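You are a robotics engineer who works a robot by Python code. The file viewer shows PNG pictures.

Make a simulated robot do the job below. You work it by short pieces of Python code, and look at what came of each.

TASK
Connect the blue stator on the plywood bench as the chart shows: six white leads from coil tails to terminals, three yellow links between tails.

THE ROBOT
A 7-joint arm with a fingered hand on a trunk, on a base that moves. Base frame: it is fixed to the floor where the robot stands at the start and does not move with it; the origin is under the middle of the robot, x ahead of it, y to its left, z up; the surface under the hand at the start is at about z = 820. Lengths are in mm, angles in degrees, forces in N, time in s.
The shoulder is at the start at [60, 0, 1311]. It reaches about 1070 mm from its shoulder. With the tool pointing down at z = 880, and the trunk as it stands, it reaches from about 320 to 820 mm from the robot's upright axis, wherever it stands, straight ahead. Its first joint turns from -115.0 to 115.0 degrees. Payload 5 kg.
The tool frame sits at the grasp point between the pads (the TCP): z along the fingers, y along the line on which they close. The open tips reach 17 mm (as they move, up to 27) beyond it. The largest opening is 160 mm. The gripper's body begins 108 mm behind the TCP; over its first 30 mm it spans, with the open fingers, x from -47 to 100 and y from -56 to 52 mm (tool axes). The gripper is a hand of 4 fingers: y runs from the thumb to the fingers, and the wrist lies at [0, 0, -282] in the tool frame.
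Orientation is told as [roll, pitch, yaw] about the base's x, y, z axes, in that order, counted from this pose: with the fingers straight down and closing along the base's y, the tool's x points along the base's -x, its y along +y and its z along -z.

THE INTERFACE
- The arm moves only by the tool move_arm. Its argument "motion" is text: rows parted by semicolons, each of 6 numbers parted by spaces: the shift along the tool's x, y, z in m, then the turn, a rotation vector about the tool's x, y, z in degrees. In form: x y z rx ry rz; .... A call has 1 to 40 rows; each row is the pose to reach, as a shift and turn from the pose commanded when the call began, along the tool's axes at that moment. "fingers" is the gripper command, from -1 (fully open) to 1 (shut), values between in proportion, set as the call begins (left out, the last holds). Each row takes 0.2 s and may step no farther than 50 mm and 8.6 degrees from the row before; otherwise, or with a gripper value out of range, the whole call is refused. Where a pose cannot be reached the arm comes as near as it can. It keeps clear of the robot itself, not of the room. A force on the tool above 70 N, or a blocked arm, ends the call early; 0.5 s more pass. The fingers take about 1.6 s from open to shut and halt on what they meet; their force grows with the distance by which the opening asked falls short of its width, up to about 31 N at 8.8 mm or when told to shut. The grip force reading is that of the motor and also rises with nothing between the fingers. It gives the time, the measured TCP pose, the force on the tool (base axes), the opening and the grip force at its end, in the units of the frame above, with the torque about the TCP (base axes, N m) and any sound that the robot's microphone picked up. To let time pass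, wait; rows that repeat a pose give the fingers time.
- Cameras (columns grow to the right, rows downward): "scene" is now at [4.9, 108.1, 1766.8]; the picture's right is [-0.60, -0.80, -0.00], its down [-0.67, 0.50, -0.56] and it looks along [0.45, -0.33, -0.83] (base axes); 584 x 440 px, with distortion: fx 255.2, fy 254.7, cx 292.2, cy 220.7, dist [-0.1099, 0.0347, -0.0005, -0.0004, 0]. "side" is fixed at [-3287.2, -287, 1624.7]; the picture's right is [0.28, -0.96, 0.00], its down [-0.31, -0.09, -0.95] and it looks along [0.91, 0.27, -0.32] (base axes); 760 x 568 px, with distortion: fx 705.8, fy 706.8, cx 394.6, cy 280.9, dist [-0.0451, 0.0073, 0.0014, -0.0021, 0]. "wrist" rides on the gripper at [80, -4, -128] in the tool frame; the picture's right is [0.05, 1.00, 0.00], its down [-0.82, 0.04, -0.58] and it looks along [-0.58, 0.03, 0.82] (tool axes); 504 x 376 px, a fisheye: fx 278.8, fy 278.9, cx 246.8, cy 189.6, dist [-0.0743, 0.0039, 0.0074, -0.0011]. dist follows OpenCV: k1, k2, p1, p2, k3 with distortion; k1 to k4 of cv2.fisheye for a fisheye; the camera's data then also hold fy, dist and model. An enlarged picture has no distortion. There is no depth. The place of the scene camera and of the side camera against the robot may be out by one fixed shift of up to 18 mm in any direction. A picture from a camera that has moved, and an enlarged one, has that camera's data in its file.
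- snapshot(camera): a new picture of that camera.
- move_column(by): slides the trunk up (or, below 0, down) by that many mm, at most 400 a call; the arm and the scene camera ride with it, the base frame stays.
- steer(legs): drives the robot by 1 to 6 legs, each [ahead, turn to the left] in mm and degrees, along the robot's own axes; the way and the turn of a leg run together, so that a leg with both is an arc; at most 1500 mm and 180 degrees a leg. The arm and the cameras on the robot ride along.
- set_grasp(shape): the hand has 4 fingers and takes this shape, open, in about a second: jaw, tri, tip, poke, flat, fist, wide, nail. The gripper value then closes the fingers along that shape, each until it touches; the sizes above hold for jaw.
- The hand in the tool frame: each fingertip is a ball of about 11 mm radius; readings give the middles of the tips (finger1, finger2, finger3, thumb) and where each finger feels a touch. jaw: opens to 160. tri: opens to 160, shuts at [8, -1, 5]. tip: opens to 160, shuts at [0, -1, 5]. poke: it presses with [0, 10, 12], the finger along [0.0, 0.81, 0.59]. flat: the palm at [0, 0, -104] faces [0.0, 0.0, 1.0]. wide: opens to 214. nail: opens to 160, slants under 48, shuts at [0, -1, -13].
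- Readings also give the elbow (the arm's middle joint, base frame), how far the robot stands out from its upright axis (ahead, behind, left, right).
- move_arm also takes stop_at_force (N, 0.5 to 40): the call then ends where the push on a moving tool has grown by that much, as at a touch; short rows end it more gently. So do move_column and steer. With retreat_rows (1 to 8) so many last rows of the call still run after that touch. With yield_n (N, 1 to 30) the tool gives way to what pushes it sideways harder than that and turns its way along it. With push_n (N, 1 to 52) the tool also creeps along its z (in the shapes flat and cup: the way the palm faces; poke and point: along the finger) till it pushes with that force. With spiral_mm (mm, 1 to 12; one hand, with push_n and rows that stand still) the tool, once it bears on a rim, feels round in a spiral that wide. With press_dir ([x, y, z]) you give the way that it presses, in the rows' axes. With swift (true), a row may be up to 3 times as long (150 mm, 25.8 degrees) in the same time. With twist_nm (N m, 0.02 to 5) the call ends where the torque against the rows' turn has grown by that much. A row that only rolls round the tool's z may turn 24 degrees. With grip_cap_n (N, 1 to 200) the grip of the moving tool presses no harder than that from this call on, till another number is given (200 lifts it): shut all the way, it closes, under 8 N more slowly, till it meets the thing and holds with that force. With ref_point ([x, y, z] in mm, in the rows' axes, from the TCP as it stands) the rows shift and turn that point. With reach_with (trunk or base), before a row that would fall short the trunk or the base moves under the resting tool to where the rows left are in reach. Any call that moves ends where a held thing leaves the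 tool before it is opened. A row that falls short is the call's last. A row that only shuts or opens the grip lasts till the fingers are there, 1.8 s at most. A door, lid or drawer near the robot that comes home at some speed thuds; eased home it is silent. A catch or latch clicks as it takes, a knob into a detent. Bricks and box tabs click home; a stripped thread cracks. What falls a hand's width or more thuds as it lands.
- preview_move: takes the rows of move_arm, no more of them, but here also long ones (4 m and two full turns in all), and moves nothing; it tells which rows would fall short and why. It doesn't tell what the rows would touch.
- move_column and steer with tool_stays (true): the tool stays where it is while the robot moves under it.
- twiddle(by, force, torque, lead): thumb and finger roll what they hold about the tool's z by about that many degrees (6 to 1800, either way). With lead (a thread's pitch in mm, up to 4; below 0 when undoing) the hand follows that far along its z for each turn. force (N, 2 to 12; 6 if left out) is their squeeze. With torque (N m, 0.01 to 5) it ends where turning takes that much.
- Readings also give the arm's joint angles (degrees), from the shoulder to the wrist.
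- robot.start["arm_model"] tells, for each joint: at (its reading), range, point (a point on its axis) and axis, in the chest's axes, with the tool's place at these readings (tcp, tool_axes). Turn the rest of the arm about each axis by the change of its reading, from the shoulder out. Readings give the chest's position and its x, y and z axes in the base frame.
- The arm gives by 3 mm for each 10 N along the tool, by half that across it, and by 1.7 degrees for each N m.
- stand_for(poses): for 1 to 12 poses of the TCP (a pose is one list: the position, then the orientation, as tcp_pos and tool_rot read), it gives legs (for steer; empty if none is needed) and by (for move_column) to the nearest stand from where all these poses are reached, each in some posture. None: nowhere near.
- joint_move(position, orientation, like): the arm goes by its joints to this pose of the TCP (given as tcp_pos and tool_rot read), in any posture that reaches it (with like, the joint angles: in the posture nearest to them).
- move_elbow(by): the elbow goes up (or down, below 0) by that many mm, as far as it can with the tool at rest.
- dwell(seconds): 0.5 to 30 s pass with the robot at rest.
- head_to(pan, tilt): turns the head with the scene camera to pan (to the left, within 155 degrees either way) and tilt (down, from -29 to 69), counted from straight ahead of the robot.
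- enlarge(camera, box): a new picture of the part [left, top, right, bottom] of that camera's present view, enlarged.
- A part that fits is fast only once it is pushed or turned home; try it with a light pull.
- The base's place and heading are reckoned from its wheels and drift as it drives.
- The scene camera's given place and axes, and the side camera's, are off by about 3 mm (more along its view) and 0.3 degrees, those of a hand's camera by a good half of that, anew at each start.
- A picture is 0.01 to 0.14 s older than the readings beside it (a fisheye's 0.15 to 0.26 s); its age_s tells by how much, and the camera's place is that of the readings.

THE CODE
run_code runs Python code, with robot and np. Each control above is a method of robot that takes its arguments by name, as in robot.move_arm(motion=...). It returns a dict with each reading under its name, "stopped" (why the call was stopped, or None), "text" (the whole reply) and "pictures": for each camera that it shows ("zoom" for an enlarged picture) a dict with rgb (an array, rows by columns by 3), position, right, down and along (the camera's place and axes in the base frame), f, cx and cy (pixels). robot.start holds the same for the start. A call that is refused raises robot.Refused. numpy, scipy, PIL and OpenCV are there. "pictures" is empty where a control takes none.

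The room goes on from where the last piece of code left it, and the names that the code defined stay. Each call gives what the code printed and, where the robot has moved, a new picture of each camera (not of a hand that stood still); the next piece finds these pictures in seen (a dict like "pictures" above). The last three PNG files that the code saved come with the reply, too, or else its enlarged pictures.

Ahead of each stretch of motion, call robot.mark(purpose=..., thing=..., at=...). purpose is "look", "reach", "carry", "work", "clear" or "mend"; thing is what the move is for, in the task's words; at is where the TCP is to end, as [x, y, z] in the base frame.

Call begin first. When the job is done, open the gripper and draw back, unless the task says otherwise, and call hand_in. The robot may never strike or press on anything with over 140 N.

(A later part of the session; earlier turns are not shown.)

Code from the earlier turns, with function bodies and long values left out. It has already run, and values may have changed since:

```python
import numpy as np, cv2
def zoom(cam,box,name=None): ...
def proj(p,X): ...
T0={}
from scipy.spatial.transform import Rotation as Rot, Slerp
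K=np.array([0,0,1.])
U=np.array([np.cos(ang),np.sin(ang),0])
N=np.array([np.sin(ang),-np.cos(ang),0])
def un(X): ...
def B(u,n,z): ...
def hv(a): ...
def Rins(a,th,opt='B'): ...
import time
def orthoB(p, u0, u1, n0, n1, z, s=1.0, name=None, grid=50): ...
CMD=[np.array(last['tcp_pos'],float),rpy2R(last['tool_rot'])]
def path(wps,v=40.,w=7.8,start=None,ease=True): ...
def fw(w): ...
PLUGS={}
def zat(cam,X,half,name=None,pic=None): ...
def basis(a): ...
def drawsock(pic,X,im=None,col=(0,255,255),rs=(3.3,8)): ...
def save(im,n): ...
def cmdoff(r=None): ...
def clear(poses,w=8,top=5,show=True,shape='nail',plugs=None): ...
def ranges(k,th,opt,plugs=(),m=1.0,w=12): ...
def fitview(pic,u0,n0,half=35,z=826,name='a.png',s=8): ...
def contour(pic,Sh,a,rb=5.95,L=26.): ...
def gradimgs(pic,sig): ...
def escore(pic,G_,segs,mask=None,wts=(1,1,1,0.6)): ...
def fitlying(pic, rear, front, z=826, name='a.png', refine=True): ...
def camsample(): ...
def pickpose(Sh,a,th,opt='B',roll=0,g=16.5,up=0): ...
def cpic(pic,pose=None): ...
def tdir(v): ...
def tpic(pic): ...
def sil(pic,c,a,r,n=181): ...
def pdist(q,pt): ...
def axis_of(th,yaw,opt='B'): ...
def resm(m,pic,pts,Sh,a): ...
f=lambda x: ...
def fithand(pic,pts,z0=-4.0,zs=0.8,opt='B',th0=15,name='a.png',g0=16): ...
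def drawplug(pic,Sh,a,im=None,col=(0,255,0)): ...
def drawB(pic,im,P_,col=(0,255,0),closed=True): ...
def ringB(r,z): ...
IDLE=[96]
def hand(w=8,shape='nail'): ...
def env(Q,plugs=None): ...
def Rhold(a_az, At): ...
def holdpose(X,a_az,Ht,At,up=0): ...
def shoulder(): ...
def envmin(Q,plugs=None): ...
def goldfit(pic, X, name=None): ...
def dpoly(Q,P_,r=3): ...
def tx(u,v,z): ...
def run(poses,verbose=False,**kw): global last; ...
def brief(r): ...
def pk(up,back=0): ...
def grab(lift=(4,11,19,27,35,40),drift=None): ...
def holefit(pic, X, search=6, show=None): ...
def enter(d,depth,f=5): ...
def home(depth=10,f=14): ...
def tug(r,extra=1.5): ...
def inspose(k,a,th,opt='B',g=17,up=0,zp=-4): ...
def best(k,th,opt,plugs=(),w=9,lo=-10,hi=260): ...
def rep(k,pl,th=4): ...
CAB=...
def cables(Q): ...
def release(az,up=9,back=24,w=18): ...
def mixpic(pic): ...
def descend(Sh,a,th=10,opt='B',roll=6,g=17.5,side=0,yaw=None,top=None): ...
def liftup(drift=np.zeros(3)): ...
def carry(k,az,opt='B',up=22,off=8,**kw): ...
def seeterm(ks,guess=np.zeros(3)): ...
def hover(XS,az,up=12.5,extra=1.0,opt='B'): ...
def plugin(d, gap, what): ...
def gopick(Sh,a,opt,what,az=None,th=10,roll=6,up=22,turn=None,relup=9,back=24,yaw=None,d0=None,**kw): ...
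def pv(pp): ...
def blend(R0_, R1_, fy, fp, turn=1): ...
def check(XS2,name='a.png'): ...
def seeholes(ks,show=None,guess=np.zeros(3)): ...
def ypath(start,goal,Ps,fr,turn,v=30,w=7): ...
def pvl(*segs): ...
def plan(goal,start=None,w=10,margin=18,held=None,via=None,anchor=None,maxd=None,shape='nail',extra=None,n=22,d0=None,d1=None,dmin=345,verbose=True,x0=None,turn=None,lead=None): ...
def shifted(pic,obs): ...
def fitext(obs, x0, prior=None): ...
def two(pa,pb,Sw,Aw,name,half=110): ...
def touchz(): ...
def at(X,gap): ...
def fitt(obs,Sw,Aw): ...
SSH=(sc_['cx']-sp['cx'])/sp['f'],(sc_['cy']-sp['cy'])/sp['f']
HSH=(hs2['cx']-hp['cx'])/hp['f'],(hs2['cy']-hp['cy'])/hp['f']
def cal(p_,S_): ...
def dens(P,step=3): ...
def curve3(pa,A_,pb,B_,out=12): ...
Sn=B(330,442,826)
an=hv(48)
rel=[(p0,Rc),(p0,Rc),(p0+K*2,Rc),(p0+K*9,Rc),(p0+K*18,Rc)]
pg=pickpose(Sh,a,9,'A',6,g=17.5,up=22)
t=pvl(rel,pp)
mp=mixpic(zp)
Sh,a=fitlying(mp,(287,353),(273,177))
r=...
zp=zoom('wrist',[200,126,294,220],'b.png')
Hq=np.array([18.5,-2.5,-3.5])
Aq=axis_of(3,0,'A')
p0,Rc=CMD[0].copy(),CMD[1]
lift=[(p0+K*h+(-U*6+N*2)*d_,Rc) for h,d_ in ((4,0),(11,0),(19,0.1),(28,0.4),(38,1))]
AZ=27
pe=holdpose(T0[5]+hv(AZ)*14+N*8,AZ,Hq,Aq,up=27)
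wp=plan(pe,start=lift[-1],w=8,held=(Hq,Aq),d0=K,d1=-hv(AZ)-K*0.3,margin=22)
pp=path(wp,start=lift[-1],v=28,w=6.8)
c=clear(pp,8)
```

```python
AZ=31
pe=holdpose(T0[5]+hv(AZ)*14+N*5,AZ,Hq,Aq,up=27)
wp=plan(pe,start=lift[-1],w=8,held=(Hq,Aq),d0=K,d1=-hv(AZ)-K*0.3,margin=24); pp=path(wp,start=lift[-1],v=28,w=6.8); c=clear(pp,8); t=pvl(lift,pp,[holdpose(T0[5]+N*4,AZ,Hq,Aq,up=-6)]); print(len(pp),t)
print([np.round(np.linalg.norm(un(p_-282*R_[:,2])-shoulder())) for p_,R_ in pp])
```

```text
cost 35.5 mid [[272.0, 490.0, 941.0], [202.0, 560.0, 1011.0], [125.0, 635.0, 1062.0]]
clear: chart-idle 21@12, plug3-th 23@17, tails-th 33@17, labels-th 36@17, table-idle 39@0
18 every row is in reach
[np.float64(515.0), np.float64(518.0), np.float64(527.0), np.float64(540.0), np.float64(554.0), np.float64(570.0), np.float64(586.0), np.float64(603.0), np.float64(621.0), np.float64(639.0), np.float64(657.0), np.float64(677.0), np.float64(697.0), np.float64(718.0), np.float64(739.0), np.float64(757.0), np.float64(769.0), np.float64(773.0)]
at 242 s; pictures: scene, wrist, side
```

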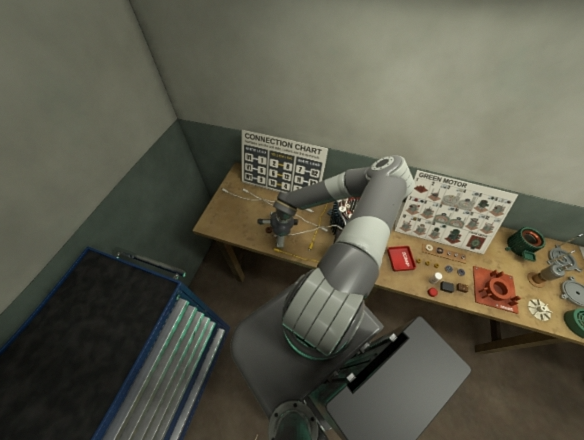

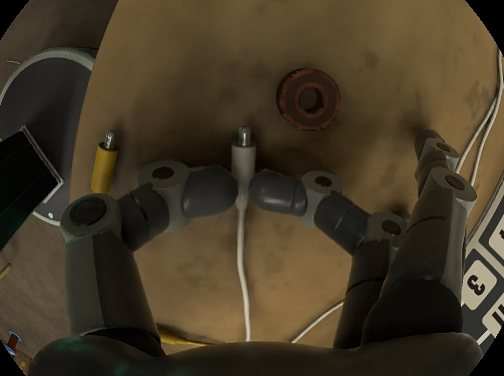

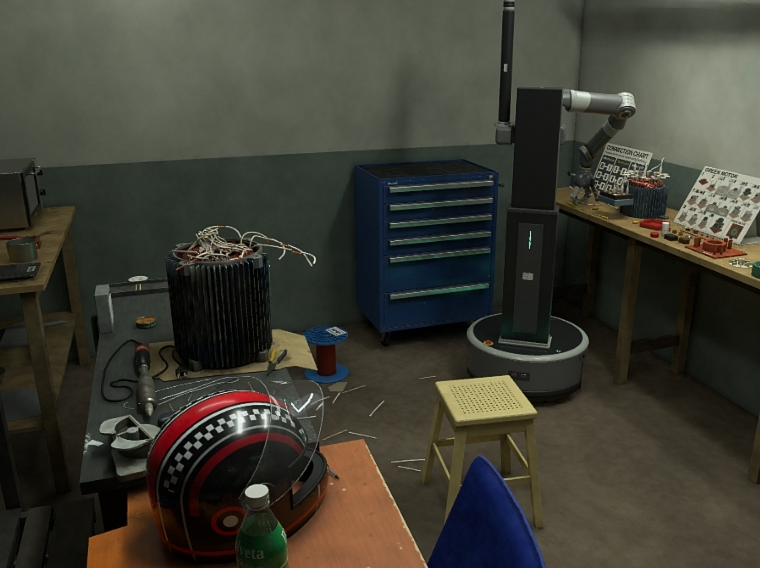

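```python
robot.mark(purpose='carry',thing='white lead from V1 to tail 5',at=[float(x) for x in holdpose(T0[5],AZ,Hq,Aq)[0]])
r=run(lift)
if r['width']>1.5 and r['grip_force']>4:
    r=run(pp,fingers=1,grip_cap_n=20); time.sleep(0.4)
    zp=zoom('wrist',[190,86,324,220]); save(np.clip((zp['rgb']/255.)**0.65*255,0,255).astype(np.uint8),'a.png')
    hp=zat('scene',T0[5]+K*20,30,'b.png'); sp=zat('side',T0[5]+K*20,26,'c.png')
```

```text
t 243.2 un [306.8 454.4 857.3] err [ 0.6  1.  -0. ] rot [ 0.1 -0.1 -0.1] F [0.3, -0.4, -0.1] w 5.5 g 4.9 elbow [ -45.  409. 1386.] q [  74.   85.   50.  109. -116.   47.   62.] 
    ['touch: [-, [-0.5, 4.9, -8.7], -, [0.5, -5.9, -9.4]]']
t 247.2 un [  58.   672.7 1067.7] err [ 1.9  2.6 -2.4] rot [-0.1 -0.1 -0.2] F [-0.1, 0.3, -1.1] w 1.6 g 8.6 elbow [ 208.  373. 1277.] q [  28.  100.  -11.   26. -112.  138.  -14.] 
    ['touch: [-, [0.5, 3.7, -3.2], -, [1.4, -6.5, -3.2]]']
at 247 s; pictures: scene, wrist, side, a.png, b.png, c.png
```

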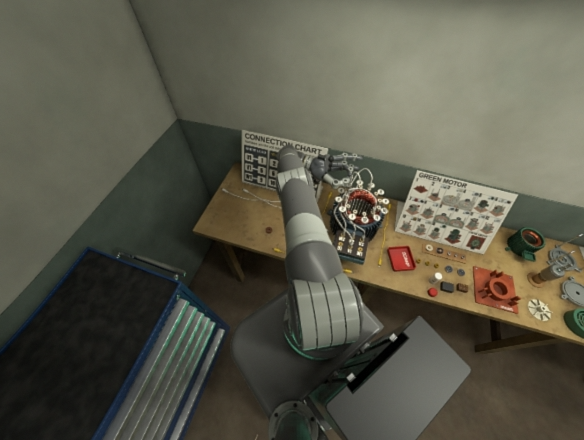

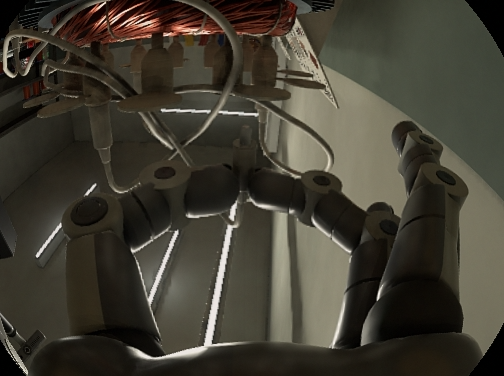

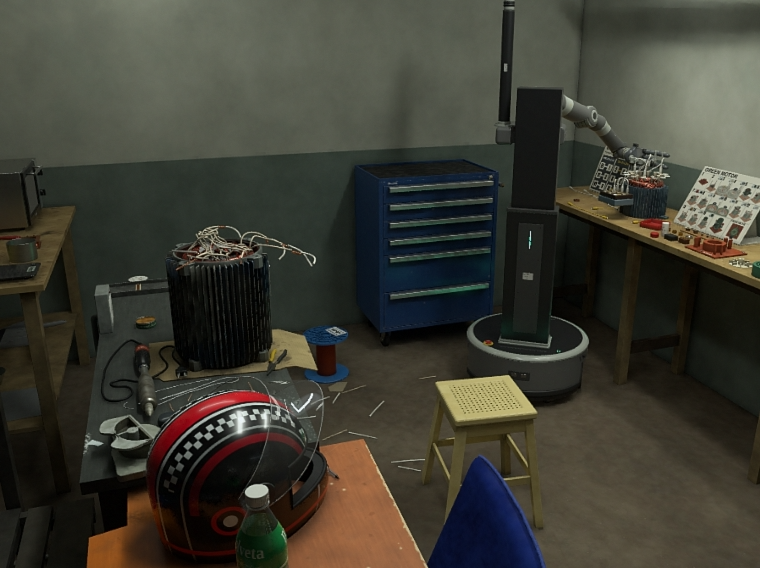

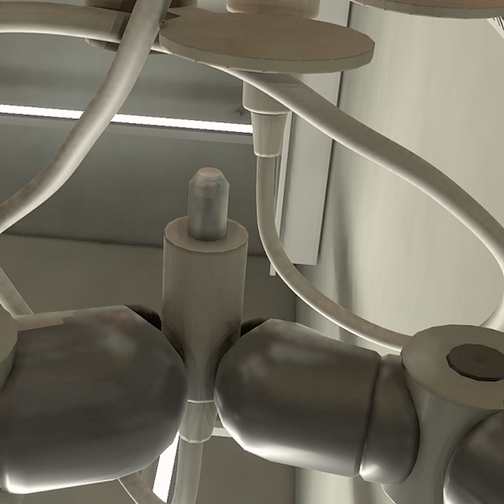

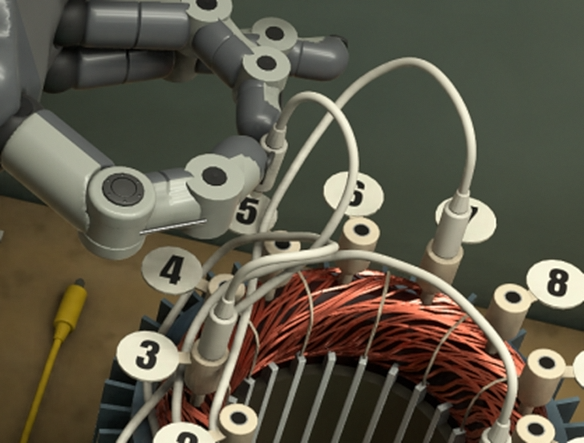

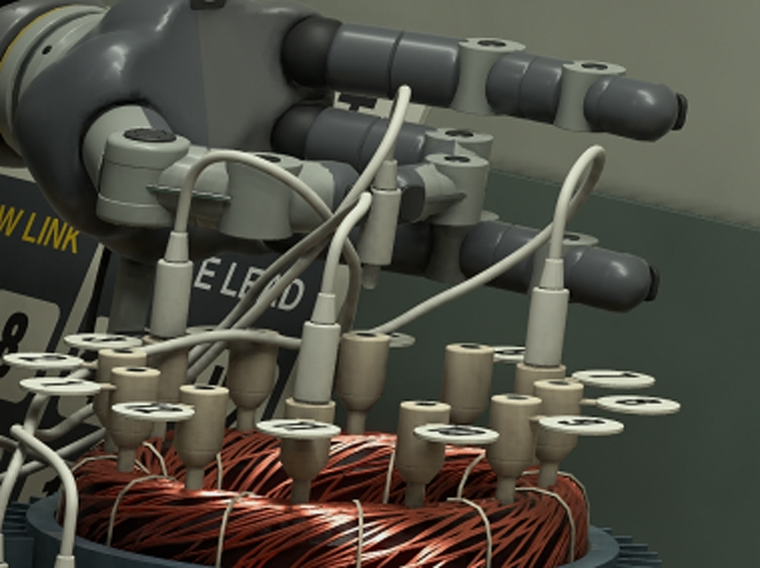

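```python
zq=zoom('wrist',[205,120,289,204]); save(np.clip((zq['rgb']/255.)**0.6*255,0,255).astype(np.uint8),'a.png')
hp=zat('scene',T0[5]+K*15,18,'b.png'); sp=zat('side',T0[5]+K*20,16,'c.png')
for nm_,p_ in (('head',cal(hp,HSH)),('side',cal(sp,SSH))):
    print(nm_,{k:proj(p_,T0[k])[0].round(0).tolist() for k in range(2,9)})
```

```text
head {2: [231.0, 503.0], 3: [187.0, 398.0], 4: [212.0, 301.0], 5: [297.0, 234.0], 6: [419.0, 213.0], 7: [548.0, 243.0], 8: [653.0, 317.0]}
side {2: [109.0, 363.0], 3: [155.0, 348.0], 4: [250.0, 341.0], 5: [368.0, 345.0], 6: [480.0, 358.0], 7: [556.0, 377.0], 8: [575.0, 397.0]}
at 247 s; pictures: a.png, b.png, c.png
```

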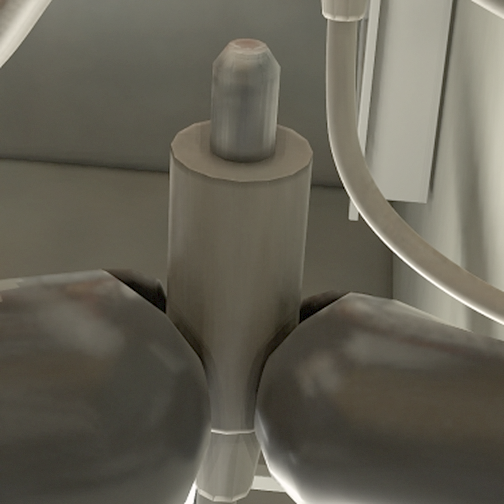

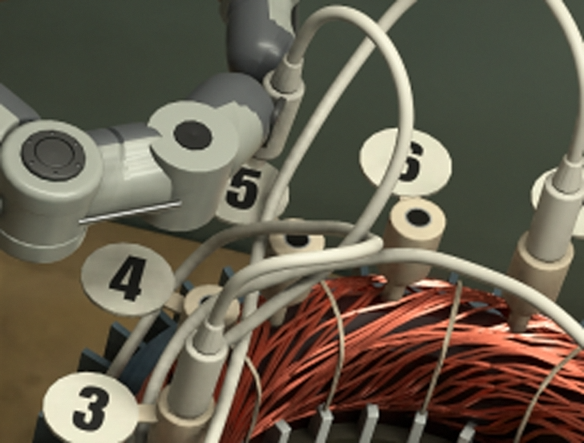

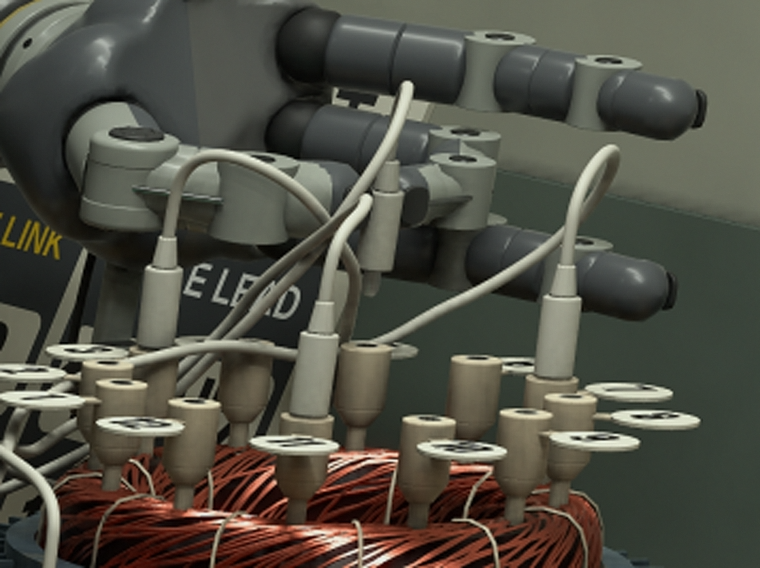

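```python
pts=dict(front=[(170,150),(313,155),(243,182),(190,127),(295,131),(190,172),(295,173)],rear=[(213,431),(233,433),(253,431)],cone=[(222,501),(200,496),(245,496)],tip=[(216,58),(276,60)])
Ht,At=fithand(zq,pts,z0=touchz()-0.2,zs=0.7,opt='A',th0=3,g0=18,name='a.png')
Sw=CMD[0]+CMD[1]@Ht; Aw=CMD[1]@At; print(un(Sw),un(Aw)*100)
oh=[(T0[5],(297,240)),(T0[6],(419,218))]; os_=[(T0[5],(367,345.5)),(T0[6],(477,358.5)),(T0[8],(571,398))]
hs_=shifted(hp,oh); ss_=shifted(sp,os_)
ims=two(hs_,ss_,Sw,Aw,'b.png')
```

```text
g 19.0 y -2.1 z -2.1 tilt 4.7 yaw -0.1 rms 3.5 pin [25.9 -2.2  0. ]
[  57.8  668.  1051.2] [  -2.9   -0.4 -100. ]
shift [  5.1 -20.6] spread [0.  0.6]
shift [-15.9 -12. ] spread [1.3 0.5]
at 247 s; pictures: a.png, b.png
```

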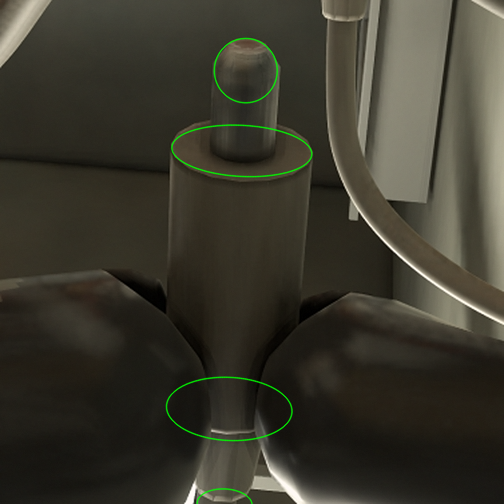

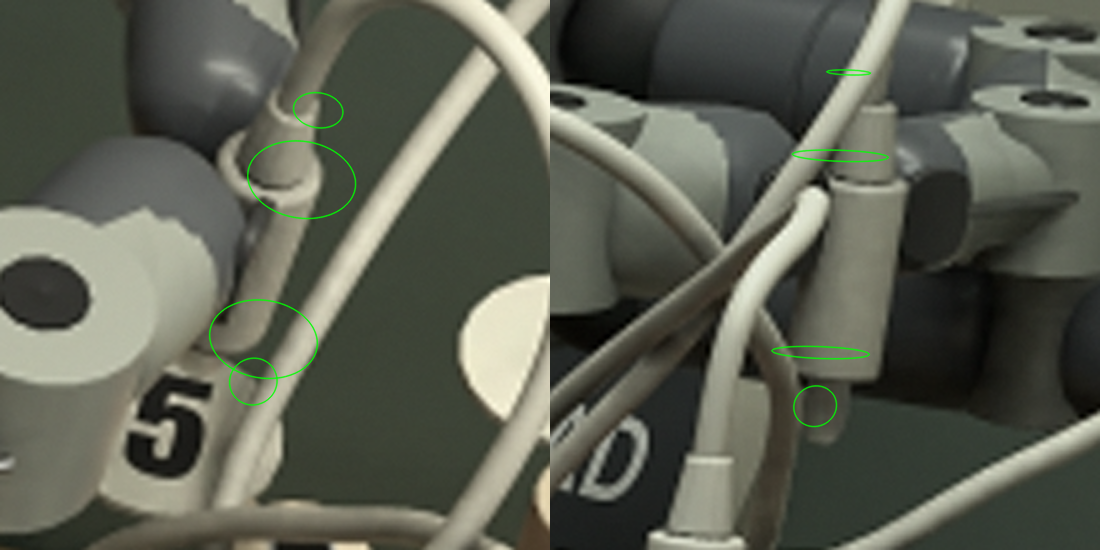

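```python
Ht,At=fithand(zq,pts,z0=touchz()-0.2,zs=0.7,opt='A',th0=-3,g0=18.5,name='a.png')
Sw=CMD[0]+CMD[1]@Ht; Aw=CMD[1]@At; print(un(Sw),un(Aw)*100)
obs=[(ims[0],-25.8,(270,166),1),(ims[0],-36.6,(294,107),0.5),(ims[1],7,(826-550,423),1),(ims[1],0,(832-550,375),1),(ims[1],-36.6,(872-550,107),1),(ims[1],-25.8,(858-550,184),0.7)]
off=fitt(obs,Sw,Aw)
ims=two(hs_,ss_,Sw+off,Aw,'b.png')
```

```text
g 20.2 y -2.3 z -2.5 tilt -1.4 yaw 0.2 rms 0.7 pin [27.2 -2.2 -3.1]
[  60.2  668.1 1050.1] [  7.7   0.9 -99.7]
res [ 3.8 -4.5  2.9 -5.3 -5.9  6.6 -3.5  2.5  0.5 -3.2  1.1  0.5] offset [ 3.6  6.6 -3.6]
at 247 s; pictures: a.png, b.png
```

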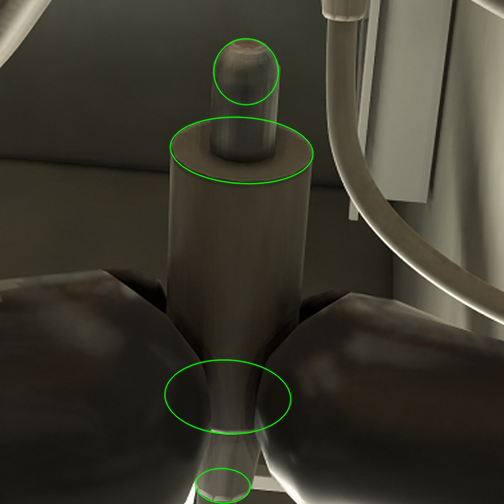

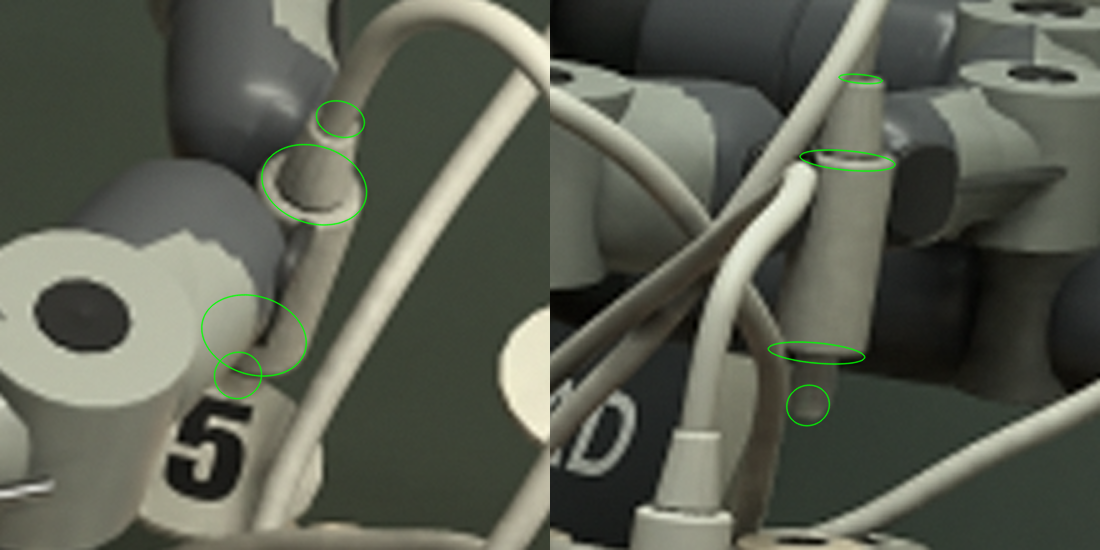

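```python
XS=T0[5]-off
R=Rhold(AZ,Rot.from_rotvec([0,-1,0],degrees=True).as_matrix()@At); p=XS+K*(13.5-7)-R@(Ht+7*At)
clear([(p+off-K*13.5,R)],2)
pp=path([(p+K*3+N*5+U*5,R),(p,R)],v=6,w=2); print(pv(pp+[(p-K*18,R)]))
r=run(pp,fingers=1,grip_cap_n=20); time.sleep(0.5)
zq=zoom('wrist',[185,100,309,224]); save(np.clip((drawplug(tpic(zq),Ht,At)/255.)**0.6*255,0,255).astype(np.uint8),'a.png')
hp=zat('scene',T0[5]+K*15,18); sp=zat('side',T0[5]+K*20,16)
hs_=shifted(hp,oh); ss_=shifted(sp,os_)
Sw=CMD[0]+CMD[1]@Ht; Aw=CMD[1]@At
ims=two(hs_,ss_,Sw+off+10*Aw*0.6,Aw,'b.png'); save(np.hstack([drawsock(c,T0[5],drawplug(c,Sw+off,Aw)) for c in ims]),'b.png'); save(np.hstack([c['rgb'] for c in ims]),'c.png')
```

```text
clear: tails-th 6@0, labels-th 9@0, plug3-th 9@0, chart-wrist 33@0, coil-th 38@0
every row is in reach
t 248.9 un [  41.   657.4 1061.2] err [ 1.   0.1 -0.8] rot [ 0.1 -0.1  0. ] F [0.3, -0.8, 0.2] w 1.8 g 8.9 elbow [ 210.  376. 1287.] q [  28.   98.  -11.   34. -112.  136.   -8.] 
    ['touch: [-, [0.6, 3.9, -3.4], -, [0.6, -6.8, -1.7]]']
shift [  5.3 -20.8] spread [0.  0.6]
shift [-15.9 -12. ] spread [1.3 0.5]
at 249 s; pictures: scene, wrist, side, a.png, b.png, c.png
```

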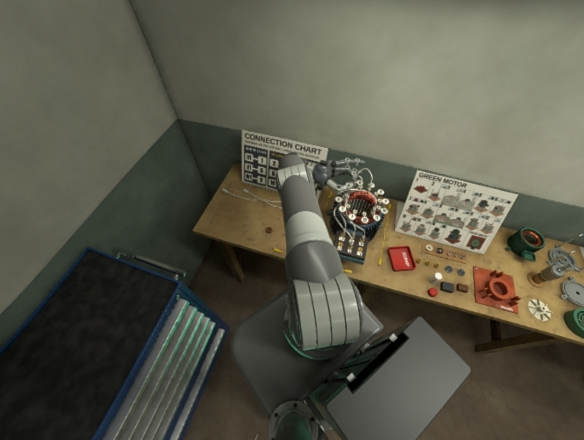

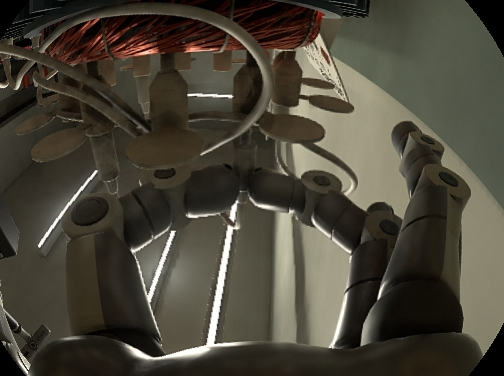

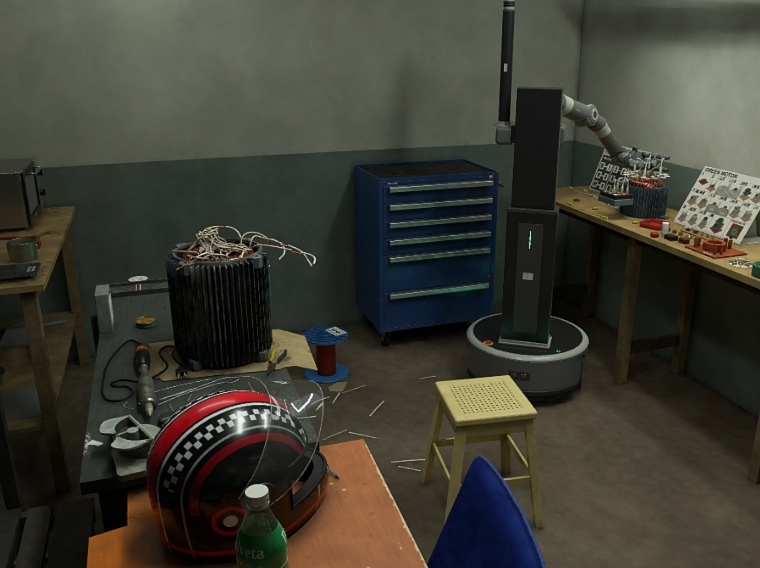

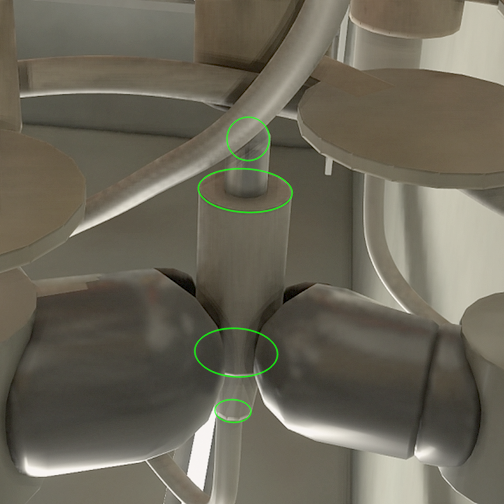

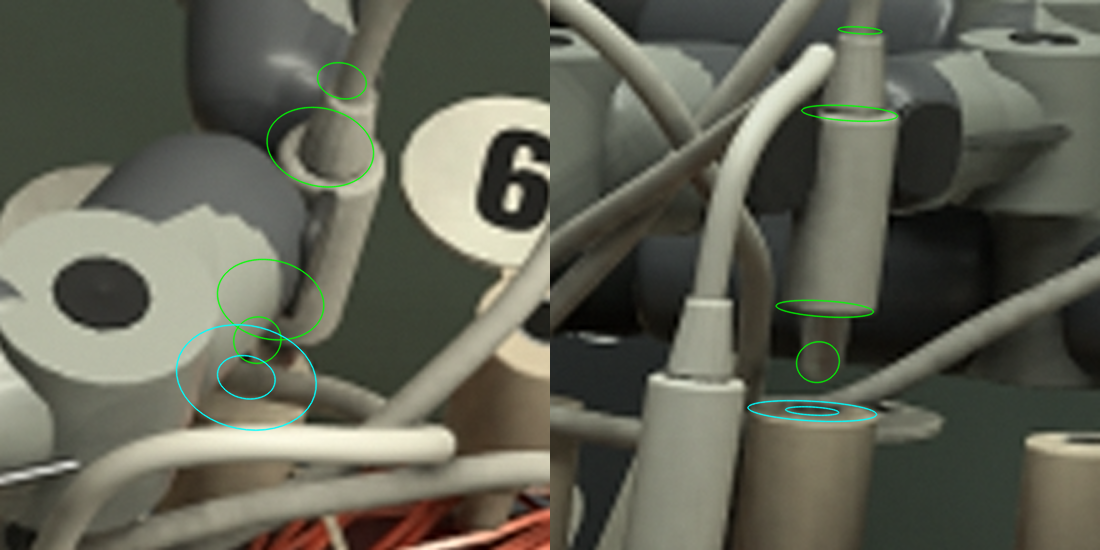

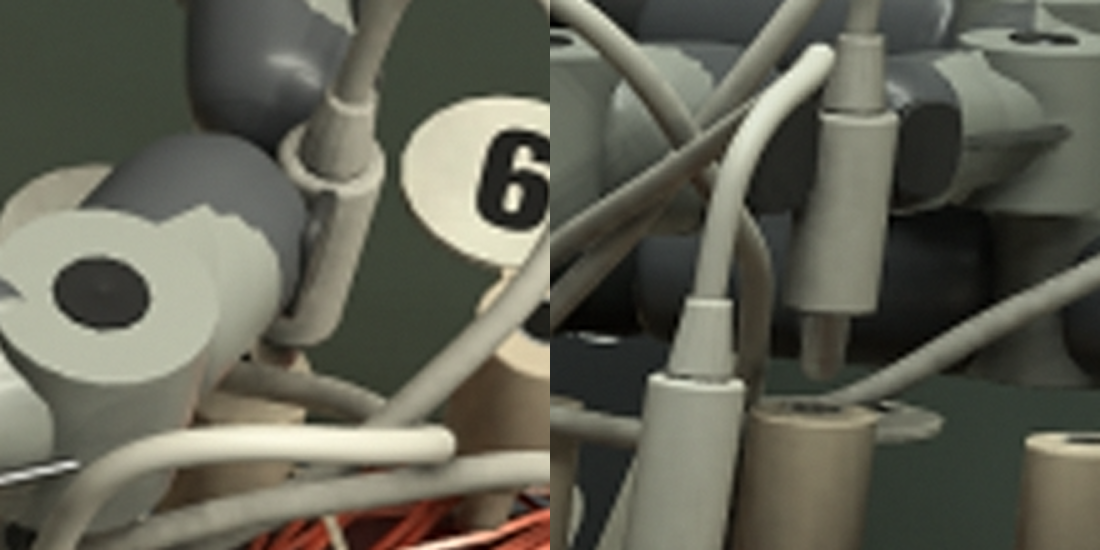

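```python
obs=[(ims[0],-25.8,(332,159),1),(ims[0],-36.6,(351,102),0.5),(ims[1],7,(825-550,358),1),(ims[1],0,(828-550,307),1),(ims[1],-36.6,(861-550,38),.3),(ims[1],-25.8,(850-550,117),0.3)]
off2=fitt(obs,Sw,Aw); XS=T0[5]-off2
save(np.hstack([drawsock(c,T0[5],drawplug(c,Sw+off2,Aw)) for c in ims]),'b.png')
zq=zoom('wrist',[200,60,300,160]); cq=cpic(zq); cq['rgb']=np.clip((zq['rgb']/255.)**0.55*255,0,255).astype(np.uint8)
im=drawplug(cq,Sw,Aw); im=drawsock(cq,XS,im,rs=(8,)); im=drawsock(cq,XS-K*12,im,rs=(8,)); save(im,'a.png'); print(un(XS-Sw-7*Aw))
```

```text
res [ 3.1 -3.1  2.8 -5.9 -5.4  4.1 -1.6  2.1  0.2 -2.1  0.4 -1.2] offset [ 1.8  5.4 -3.3]
[ 1.9  1.1 -6.8]
at 249 s; pictures: b.png, a.png
```

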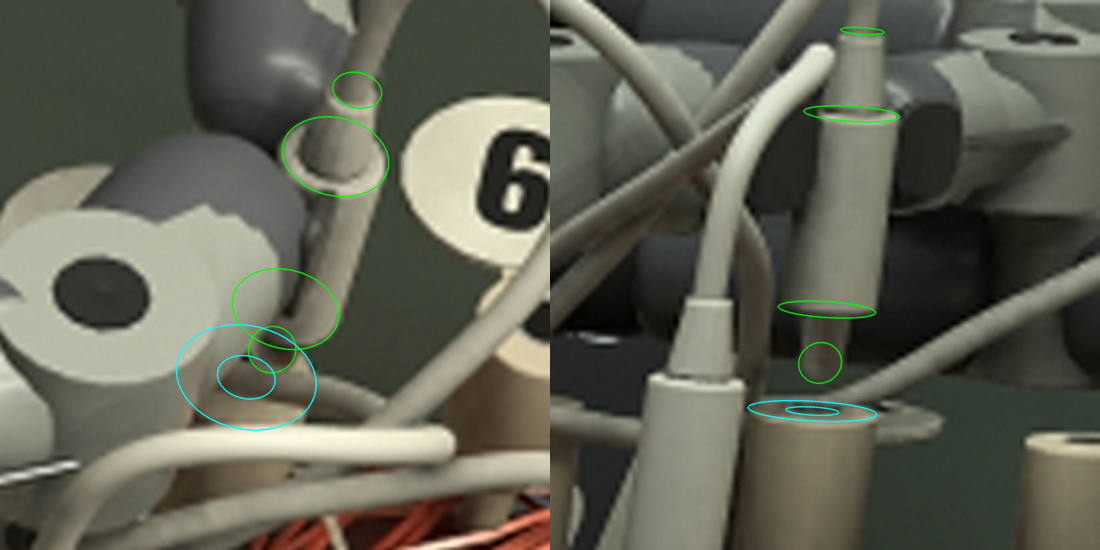

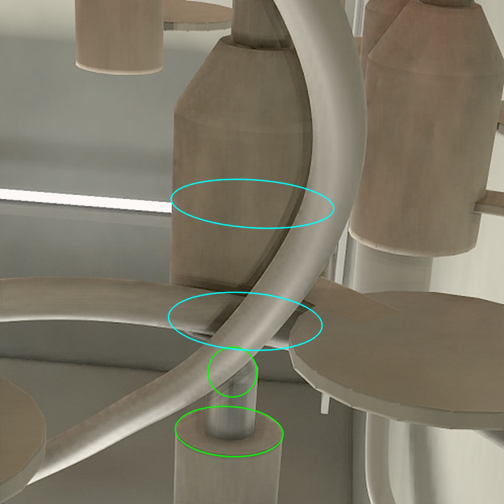

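```python
r,ok=plugin(B(2.1,0.8,0),6.8,'white lead into tail 5'); print(ok)
sp=zat('side',T0[5]+K*20,16,'a.png'); hp=zat('scene',T0[5]+K*15,40,'b.png')
```

```text
t 251.3 un [  43.2  660.4 1053. ] err [ 1.1  2.3 -0. ] rot [ 0.1 -0.1 -0.1] F [0.0, 0.2, 0.0] w 0.9 g 20.1 elbow [ 206.  372. 1270.] q [  28.  101.  -12.   29. -112.  138.  -11.] STOP stopped in row 10: the force on the tool changed by as much as was ask
    ['touch: [-, [1.4, 4.1, -1.5], -, [1.8, -7.1, -1.6]]']
went [ 2.1  0.8 -9. ]
pin in by about 4.9
t 253.2 un [  43.4  660.7 1046.2] err [1.3 2.5 2.2] rot [-0.  -0.2 -0.2] F [0.1, 1.8, 8.2] w 0.3 g 20.0 elbow [ 205.  370. 1258.] q [  28.  103.  -14.   25. -112.  139.  -13.] 
    ['touch: [-, [-5.0, 4.0, -2.0], -, [-2.6, -7.6, -1.7]]']
went [ 0.  0. -9.]
False
at 253 s; pictures: scene, wrist, side, a.png, b.png
```

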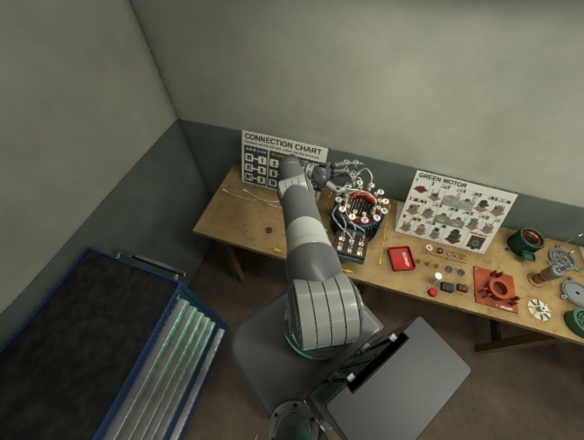

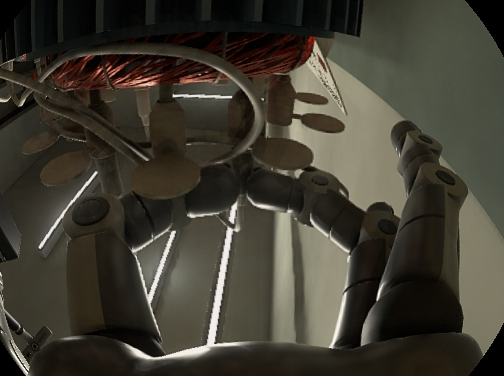

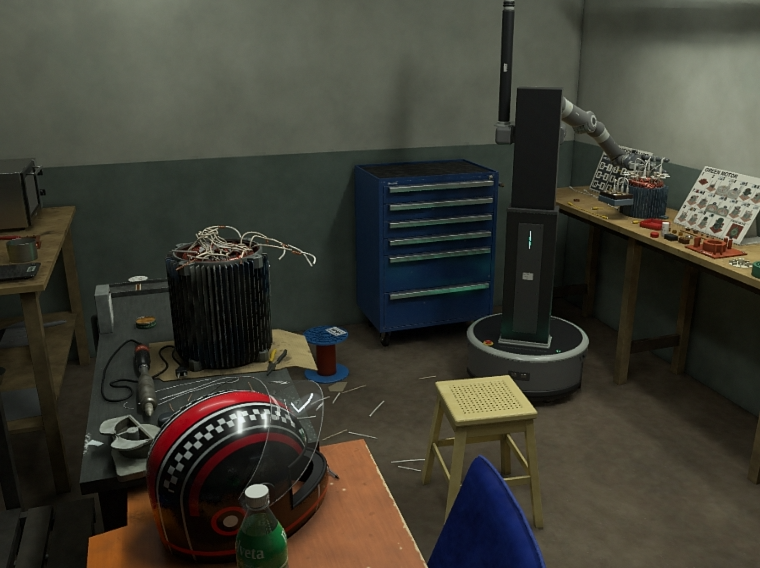

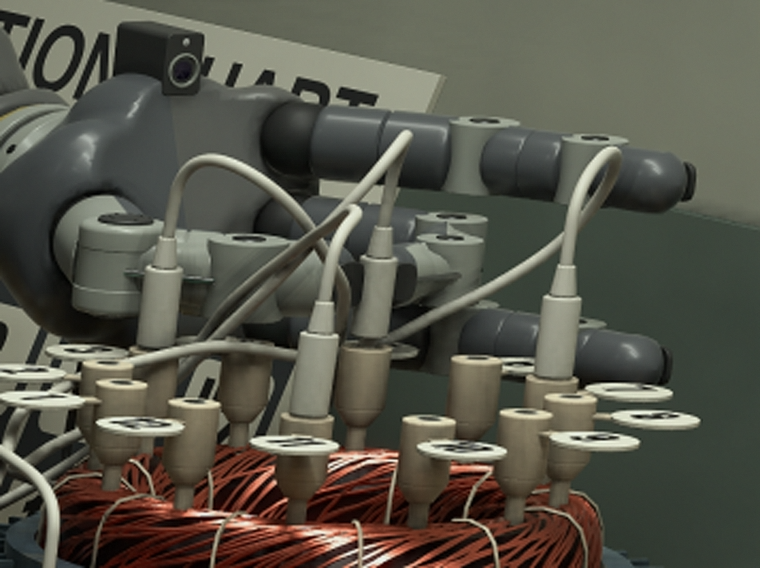

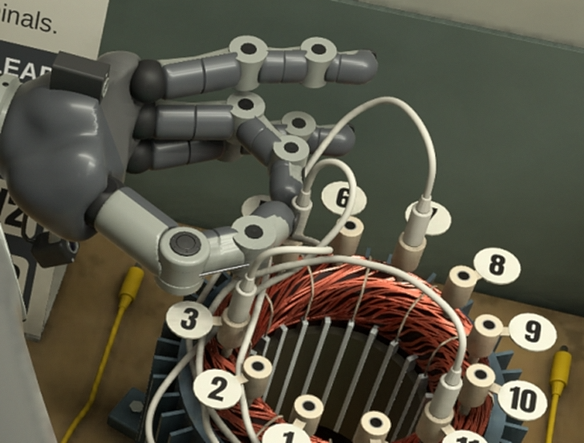

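```python
sp=zat('side',T0[5]+K*10,10); c=sp['rgb']; q=proj(cal(sp,SSH),T0[5]+K*8)[0].astype(int); save(cv2.resize(c[q[1]-90:q[1]+90,q[0]-110:q[0]+110],None,fx=3.5,fy=3.5,interpolation=cv2.INTER_CUBIC),'a.png')
zq=zoom('wrist',[200,110,300,210]); save(np.clip((zq['rgb']/255.)**0.5*255,0,255).astype(np.uint8),'b.png')
```

```text
at 253 s; pictures: a.png, b.png
```

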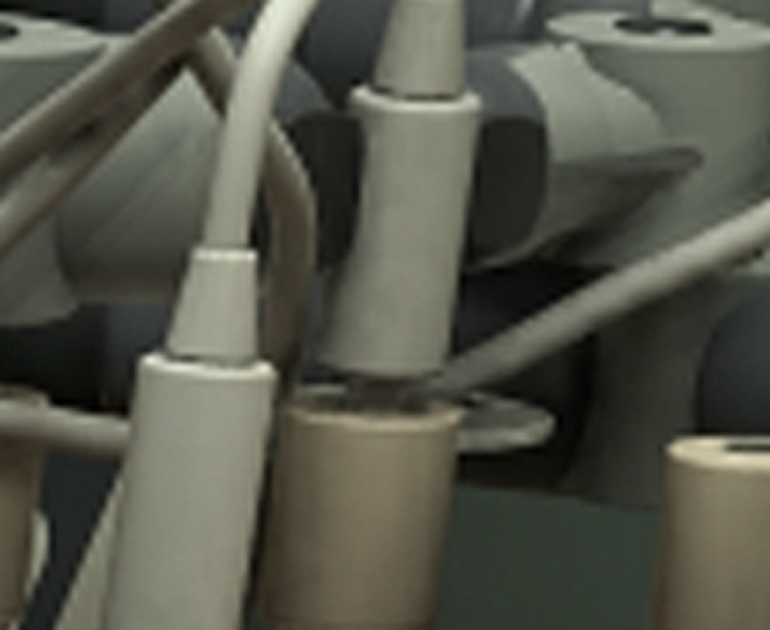

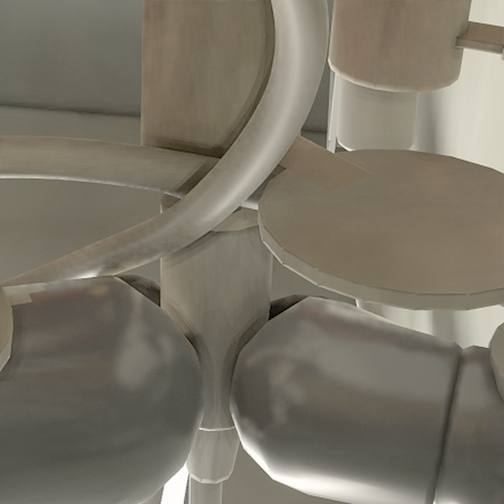

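```python
r2=home(4.5,f=7); ok='snap' in r2['text']
if ok: r2=tug(r2)
time.sleep(0.2); print(ok)
sp=zat('side',T0[5]+K*10,10); c=sp['rgb']; q=proj(cal(sp,SSH),T0[5]+K*8)[0].astype(int); save(cv2.resize(c[q[1]-90:q[1]+90,q[0]-110:q[0]+110],None,fx=3.5,fy=3.5,interpolation=cv2.INTER_CUBIC),'a.png')
zq=zoom('wrist',[200,110,300,210]); save(np.clip((zq['rgb']/255.)**0.5*255,0,255).astype(np.uint8),'b.png')
```

```text
t 254.4 un [  43.1  660.7 1043.8] err [1.  2.6 4.3] rot [-0.2 -0.2  0.1] F [1.5, 2.5, 9.1] w 0.3 g 19.7 elbow [ 204.  367. 1248.] q [  29.  104.  -14.   24. -112.  139.  -14.] 
    ['touch: [-, [-4.5, 3.3, -2.3], -, [-3.7, -7.6, -1.2]]', 'heard: snap']
went [ 0.   0.  -4.5]
t 255.3 un [  43.1  660.6 1044. ] err [ 1.   2.4 -0.3] rot [ 0.1 -0.3 -0.1] F [2.9, -0.5, -3.9] w 0.3 g 20.1 elbow [ 204.  367. 1256.] q [  28.  103.  -14.   25. -112.  139.  -13.] 
    ['mean force: [2.99, -0.58, -4.18]', 'touch: [-, [-2.7, 3.7, -3.4], -, [-7.0, -6.9, -0.8]]']
True
at 255 s; pictures: scene, wrist, side, a.png, b.png
```

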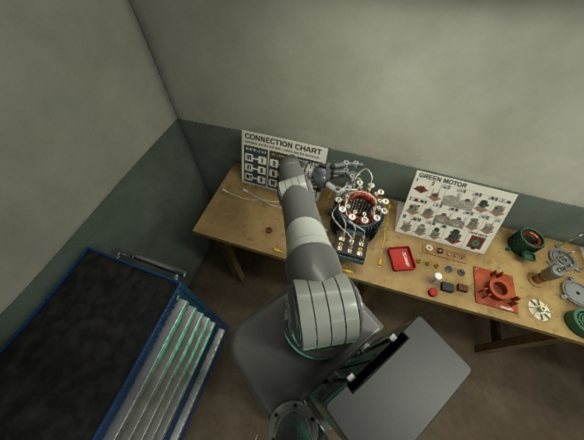

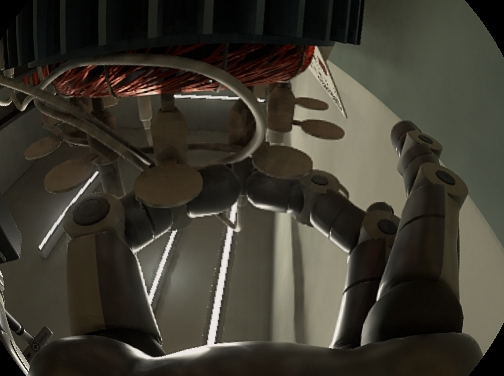

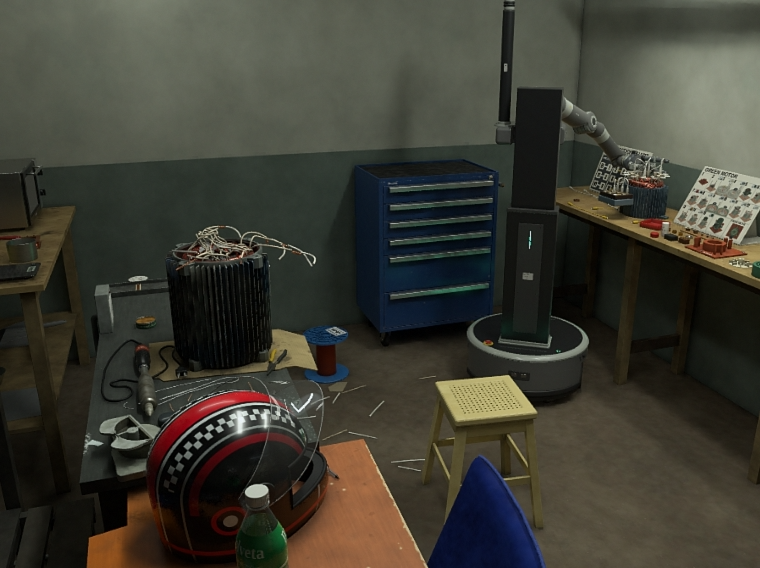

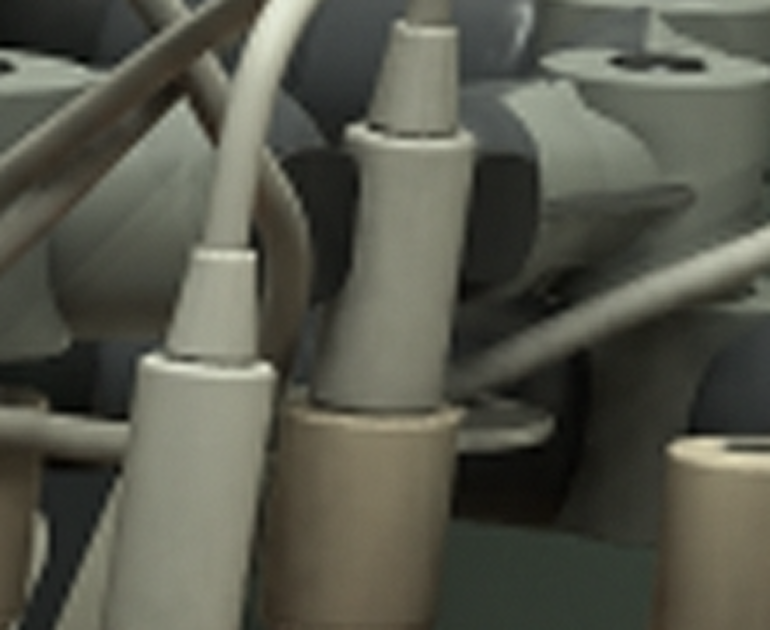

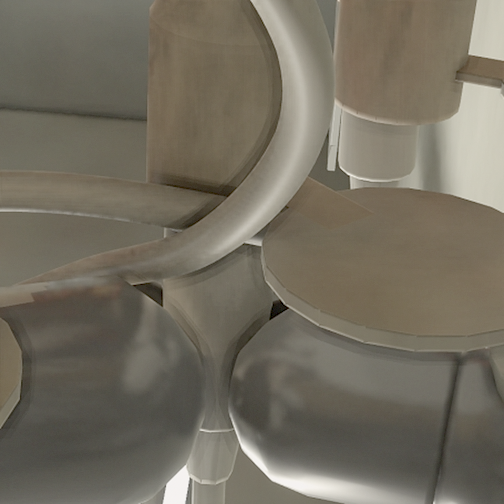

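```python
PLUGS[5]=1
def scan(k,pl,opt,th=2,g=19,shape='nail',azs=range(-20,260,5),zp=-3,thr=-3,w=4):
    out=[]
    for a_ in azs:
        R=Rins(a_,th,opt); P=T0[k]+K*g-R@np.array([0,-2,zp])
        C_,r_,nm=hand(w,shape); W=C_@R.T+P; Q=np.stack([W@U,W@N,W[:,2]],1)
        v,kk,j=min(((d_-r_).min(),k_,np.argmin(d_-r_)) for k_,d_ in env(Q,pl).items())
        if v>thr: out.append('%d:%.0f(%s-%s)'%(a_,v,kk,nm[j]))
    return ' '.join(out)
base=list(PLUGS)
for idl in (96,120):
    IDLE[0]=idl; print('IDLE',idl)
    for k,pl in ((6,base),(4,base),(12,base),(10,base+[9]),(2,base+[1]),(1,base+[2,12])):
        for opt in 'BA': print(' ',k,opt,scan(k,pl,opt,thr=0))
```

```text
IDLE 96
  6 B 220:1(poster-wrist)
  6 A 35:1(plug5-th) 40:1(plug3-th)
  4 B 
  4 A 25:3(plug3-th) 30:0(plug3-th) 95:1(plug3-th) 100:3(plug3-th) 105:5(plug3-th) 110:6(labels-palm) 115:3(labels-palm) 120:2(labels-palm)
  12 B 60:0(plug3-th) 65:3(plug3-th) 70:6(tails-th) 75:6(tails-th) 80:6(tails-th) 85:6(tails-th) 90:6(tails-th) 95:6(tails-th) 100:6(tails-th) 105:6(tails-th) 110:6(tails-th) 115:6(tails-th) 120:6(tails-th) 125:8(tails-th) 130:9(labels-th) 135:5(labels-idle)
  12 A 150:0(plug11-th) 215:1(plug11-th) 220:3(plug11-th) 225:5(plug11-th) 230:6(labels-palm) 235:3(labels-palm) 240:2(labels-palm)
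  10 B 100:2(labels-palm) 105:3(labels-palm) 110:5(labels-palm) 115:6(plug11-th) 120:4(plug11-th) 125:2(plug11-th) 195:2(plug11-th)
  10 A 205:3(plug9-th) 210:0(plug9-th)
  2 B 5:2(plug3-th) 75:2(plug3-th)
  2 A 85:3(plug1-th) 90:0(plug1-th)
  1 B 10:2(labels-palm) 105:2(plug2-th)
  1 A 210:2(labels-palm)
IDLE 120
  6 B 220:1(poster-wrist)
  6 A 35:1(plug5-th) 40:1(plug3-th)
  4 B 20:6(plug5-th) 25:3(plug3-f2) 30:1(plug3-f2)
  4 A 20:6(plug5-f2) 25:3(plug3-th) 30:0(plug3-th) 95:1(plug3-th) 100:3(plug3-th) 105:5(plug3-th) 110:6(labels-palm) 115:3(labels-palm) 120:2(labels-palm)
  12 B 60:0(plug3-th) 65:3(plug3-th) 70:6(tails-th) 75:6(tails-th) 80:6(tails-th) 85:6(tails-th) 90:6(tails-th) 95:6(tails-th) 100:6(tails-th) 105:6(tails-th) 110:6(tails-th) 115:6(tails-th) 120:6(tails-th) 125:8(tails-th) 130:9(labels-th) 135:9(labels-th) 140:6(plug11-f2) 145:3(plug11-f2) 150:1(plug11-f2)
  12 A 150:0(plug11-th) 215:1(plug11-th) 220:3(plug11-th) 225:5(plug11-th) 230:6(labels-palm) 235:3(labels-palm) 240:2(labels-palm)
  10 B 100:2(labels-palm) 105:3(labels-palm) 110:5(labels-palm) 115:6(plug11-th) 120:4(plug11-th) 125:2(plug11-th) 195:2(plug11-th) 200:6(plug11-th) 205:3(plug9-f2) 210:1(plug9-f2)
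  10 A 195:3(plug11-f2) 200:6(plug11-f2) 205:3(plug9-th) 210:0(plug9-th)
  2 B 5:2(plug3-th) 75:2(plug3-th) 80:6(plug3-th) 85:3(plug1-f2) 90:1(plug1-f2)
  2 A 75:3(plug3-f2) 80:6(plug3-f2) 85:3(plug1-th) 90:0(plug1-th)
  1 B 10:2(labels-palm) 105:2(plug2-th) 110:6(plug2-th) 115:3(plug12-f2) 120:1(plug12-f2)
  1 A 210:2(labels-palm)
at 255 s; pictures: none, as the robot has not moved
```

```python
CAB['5']=[(46,662,1060),(40,660,1085),(15,652,1098),(0,635,1085),(20,625,1060),(55,618,1035),(75,605,1012),(100,560,995),(80,490,985),(30,450,1000),(-5,431,975)]
zz=zoom('scene',[240,220,320,280]); h_=cal(zz,HSH); save(zz['rgb'],'b.png')
im=orthoB(h_,150,400,340,500,826,s=3,name='c.png',grid=25)
Sh=B(307,379,826); a=hv(35)
IDLE[0]=125
rel=release(AZ,up=9,back=24); print(pv(rel))
pg=pickpose(Sh,a,9,'B',6,g=18.5,up=22)
wp=plan(pg,start=rel[-1],w=18,extra=cables,d0=hv(AZ+20)+K*0.5,d1=-K,turn=1,margin=22); pp=path(wp,start=rel[-1],v=36,w=7.8); c=clear(pp,18,top=4); t=pvl(rel,pp); print(len(pp),t)
```

```text
every row is in reach
cost 95.7 mid [[143.0, 603.0, 1048.0], [210.0, 509.0, 995.0], [265.0, 419.0, 924.0]]
clear: plug3-th 16@0, labels-f2 22@0, table-th 23@25, plug5-f2 23@0
26 every row is in reach
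at 255 s; pictures: scene, wrist, side, b.png, c.png
```

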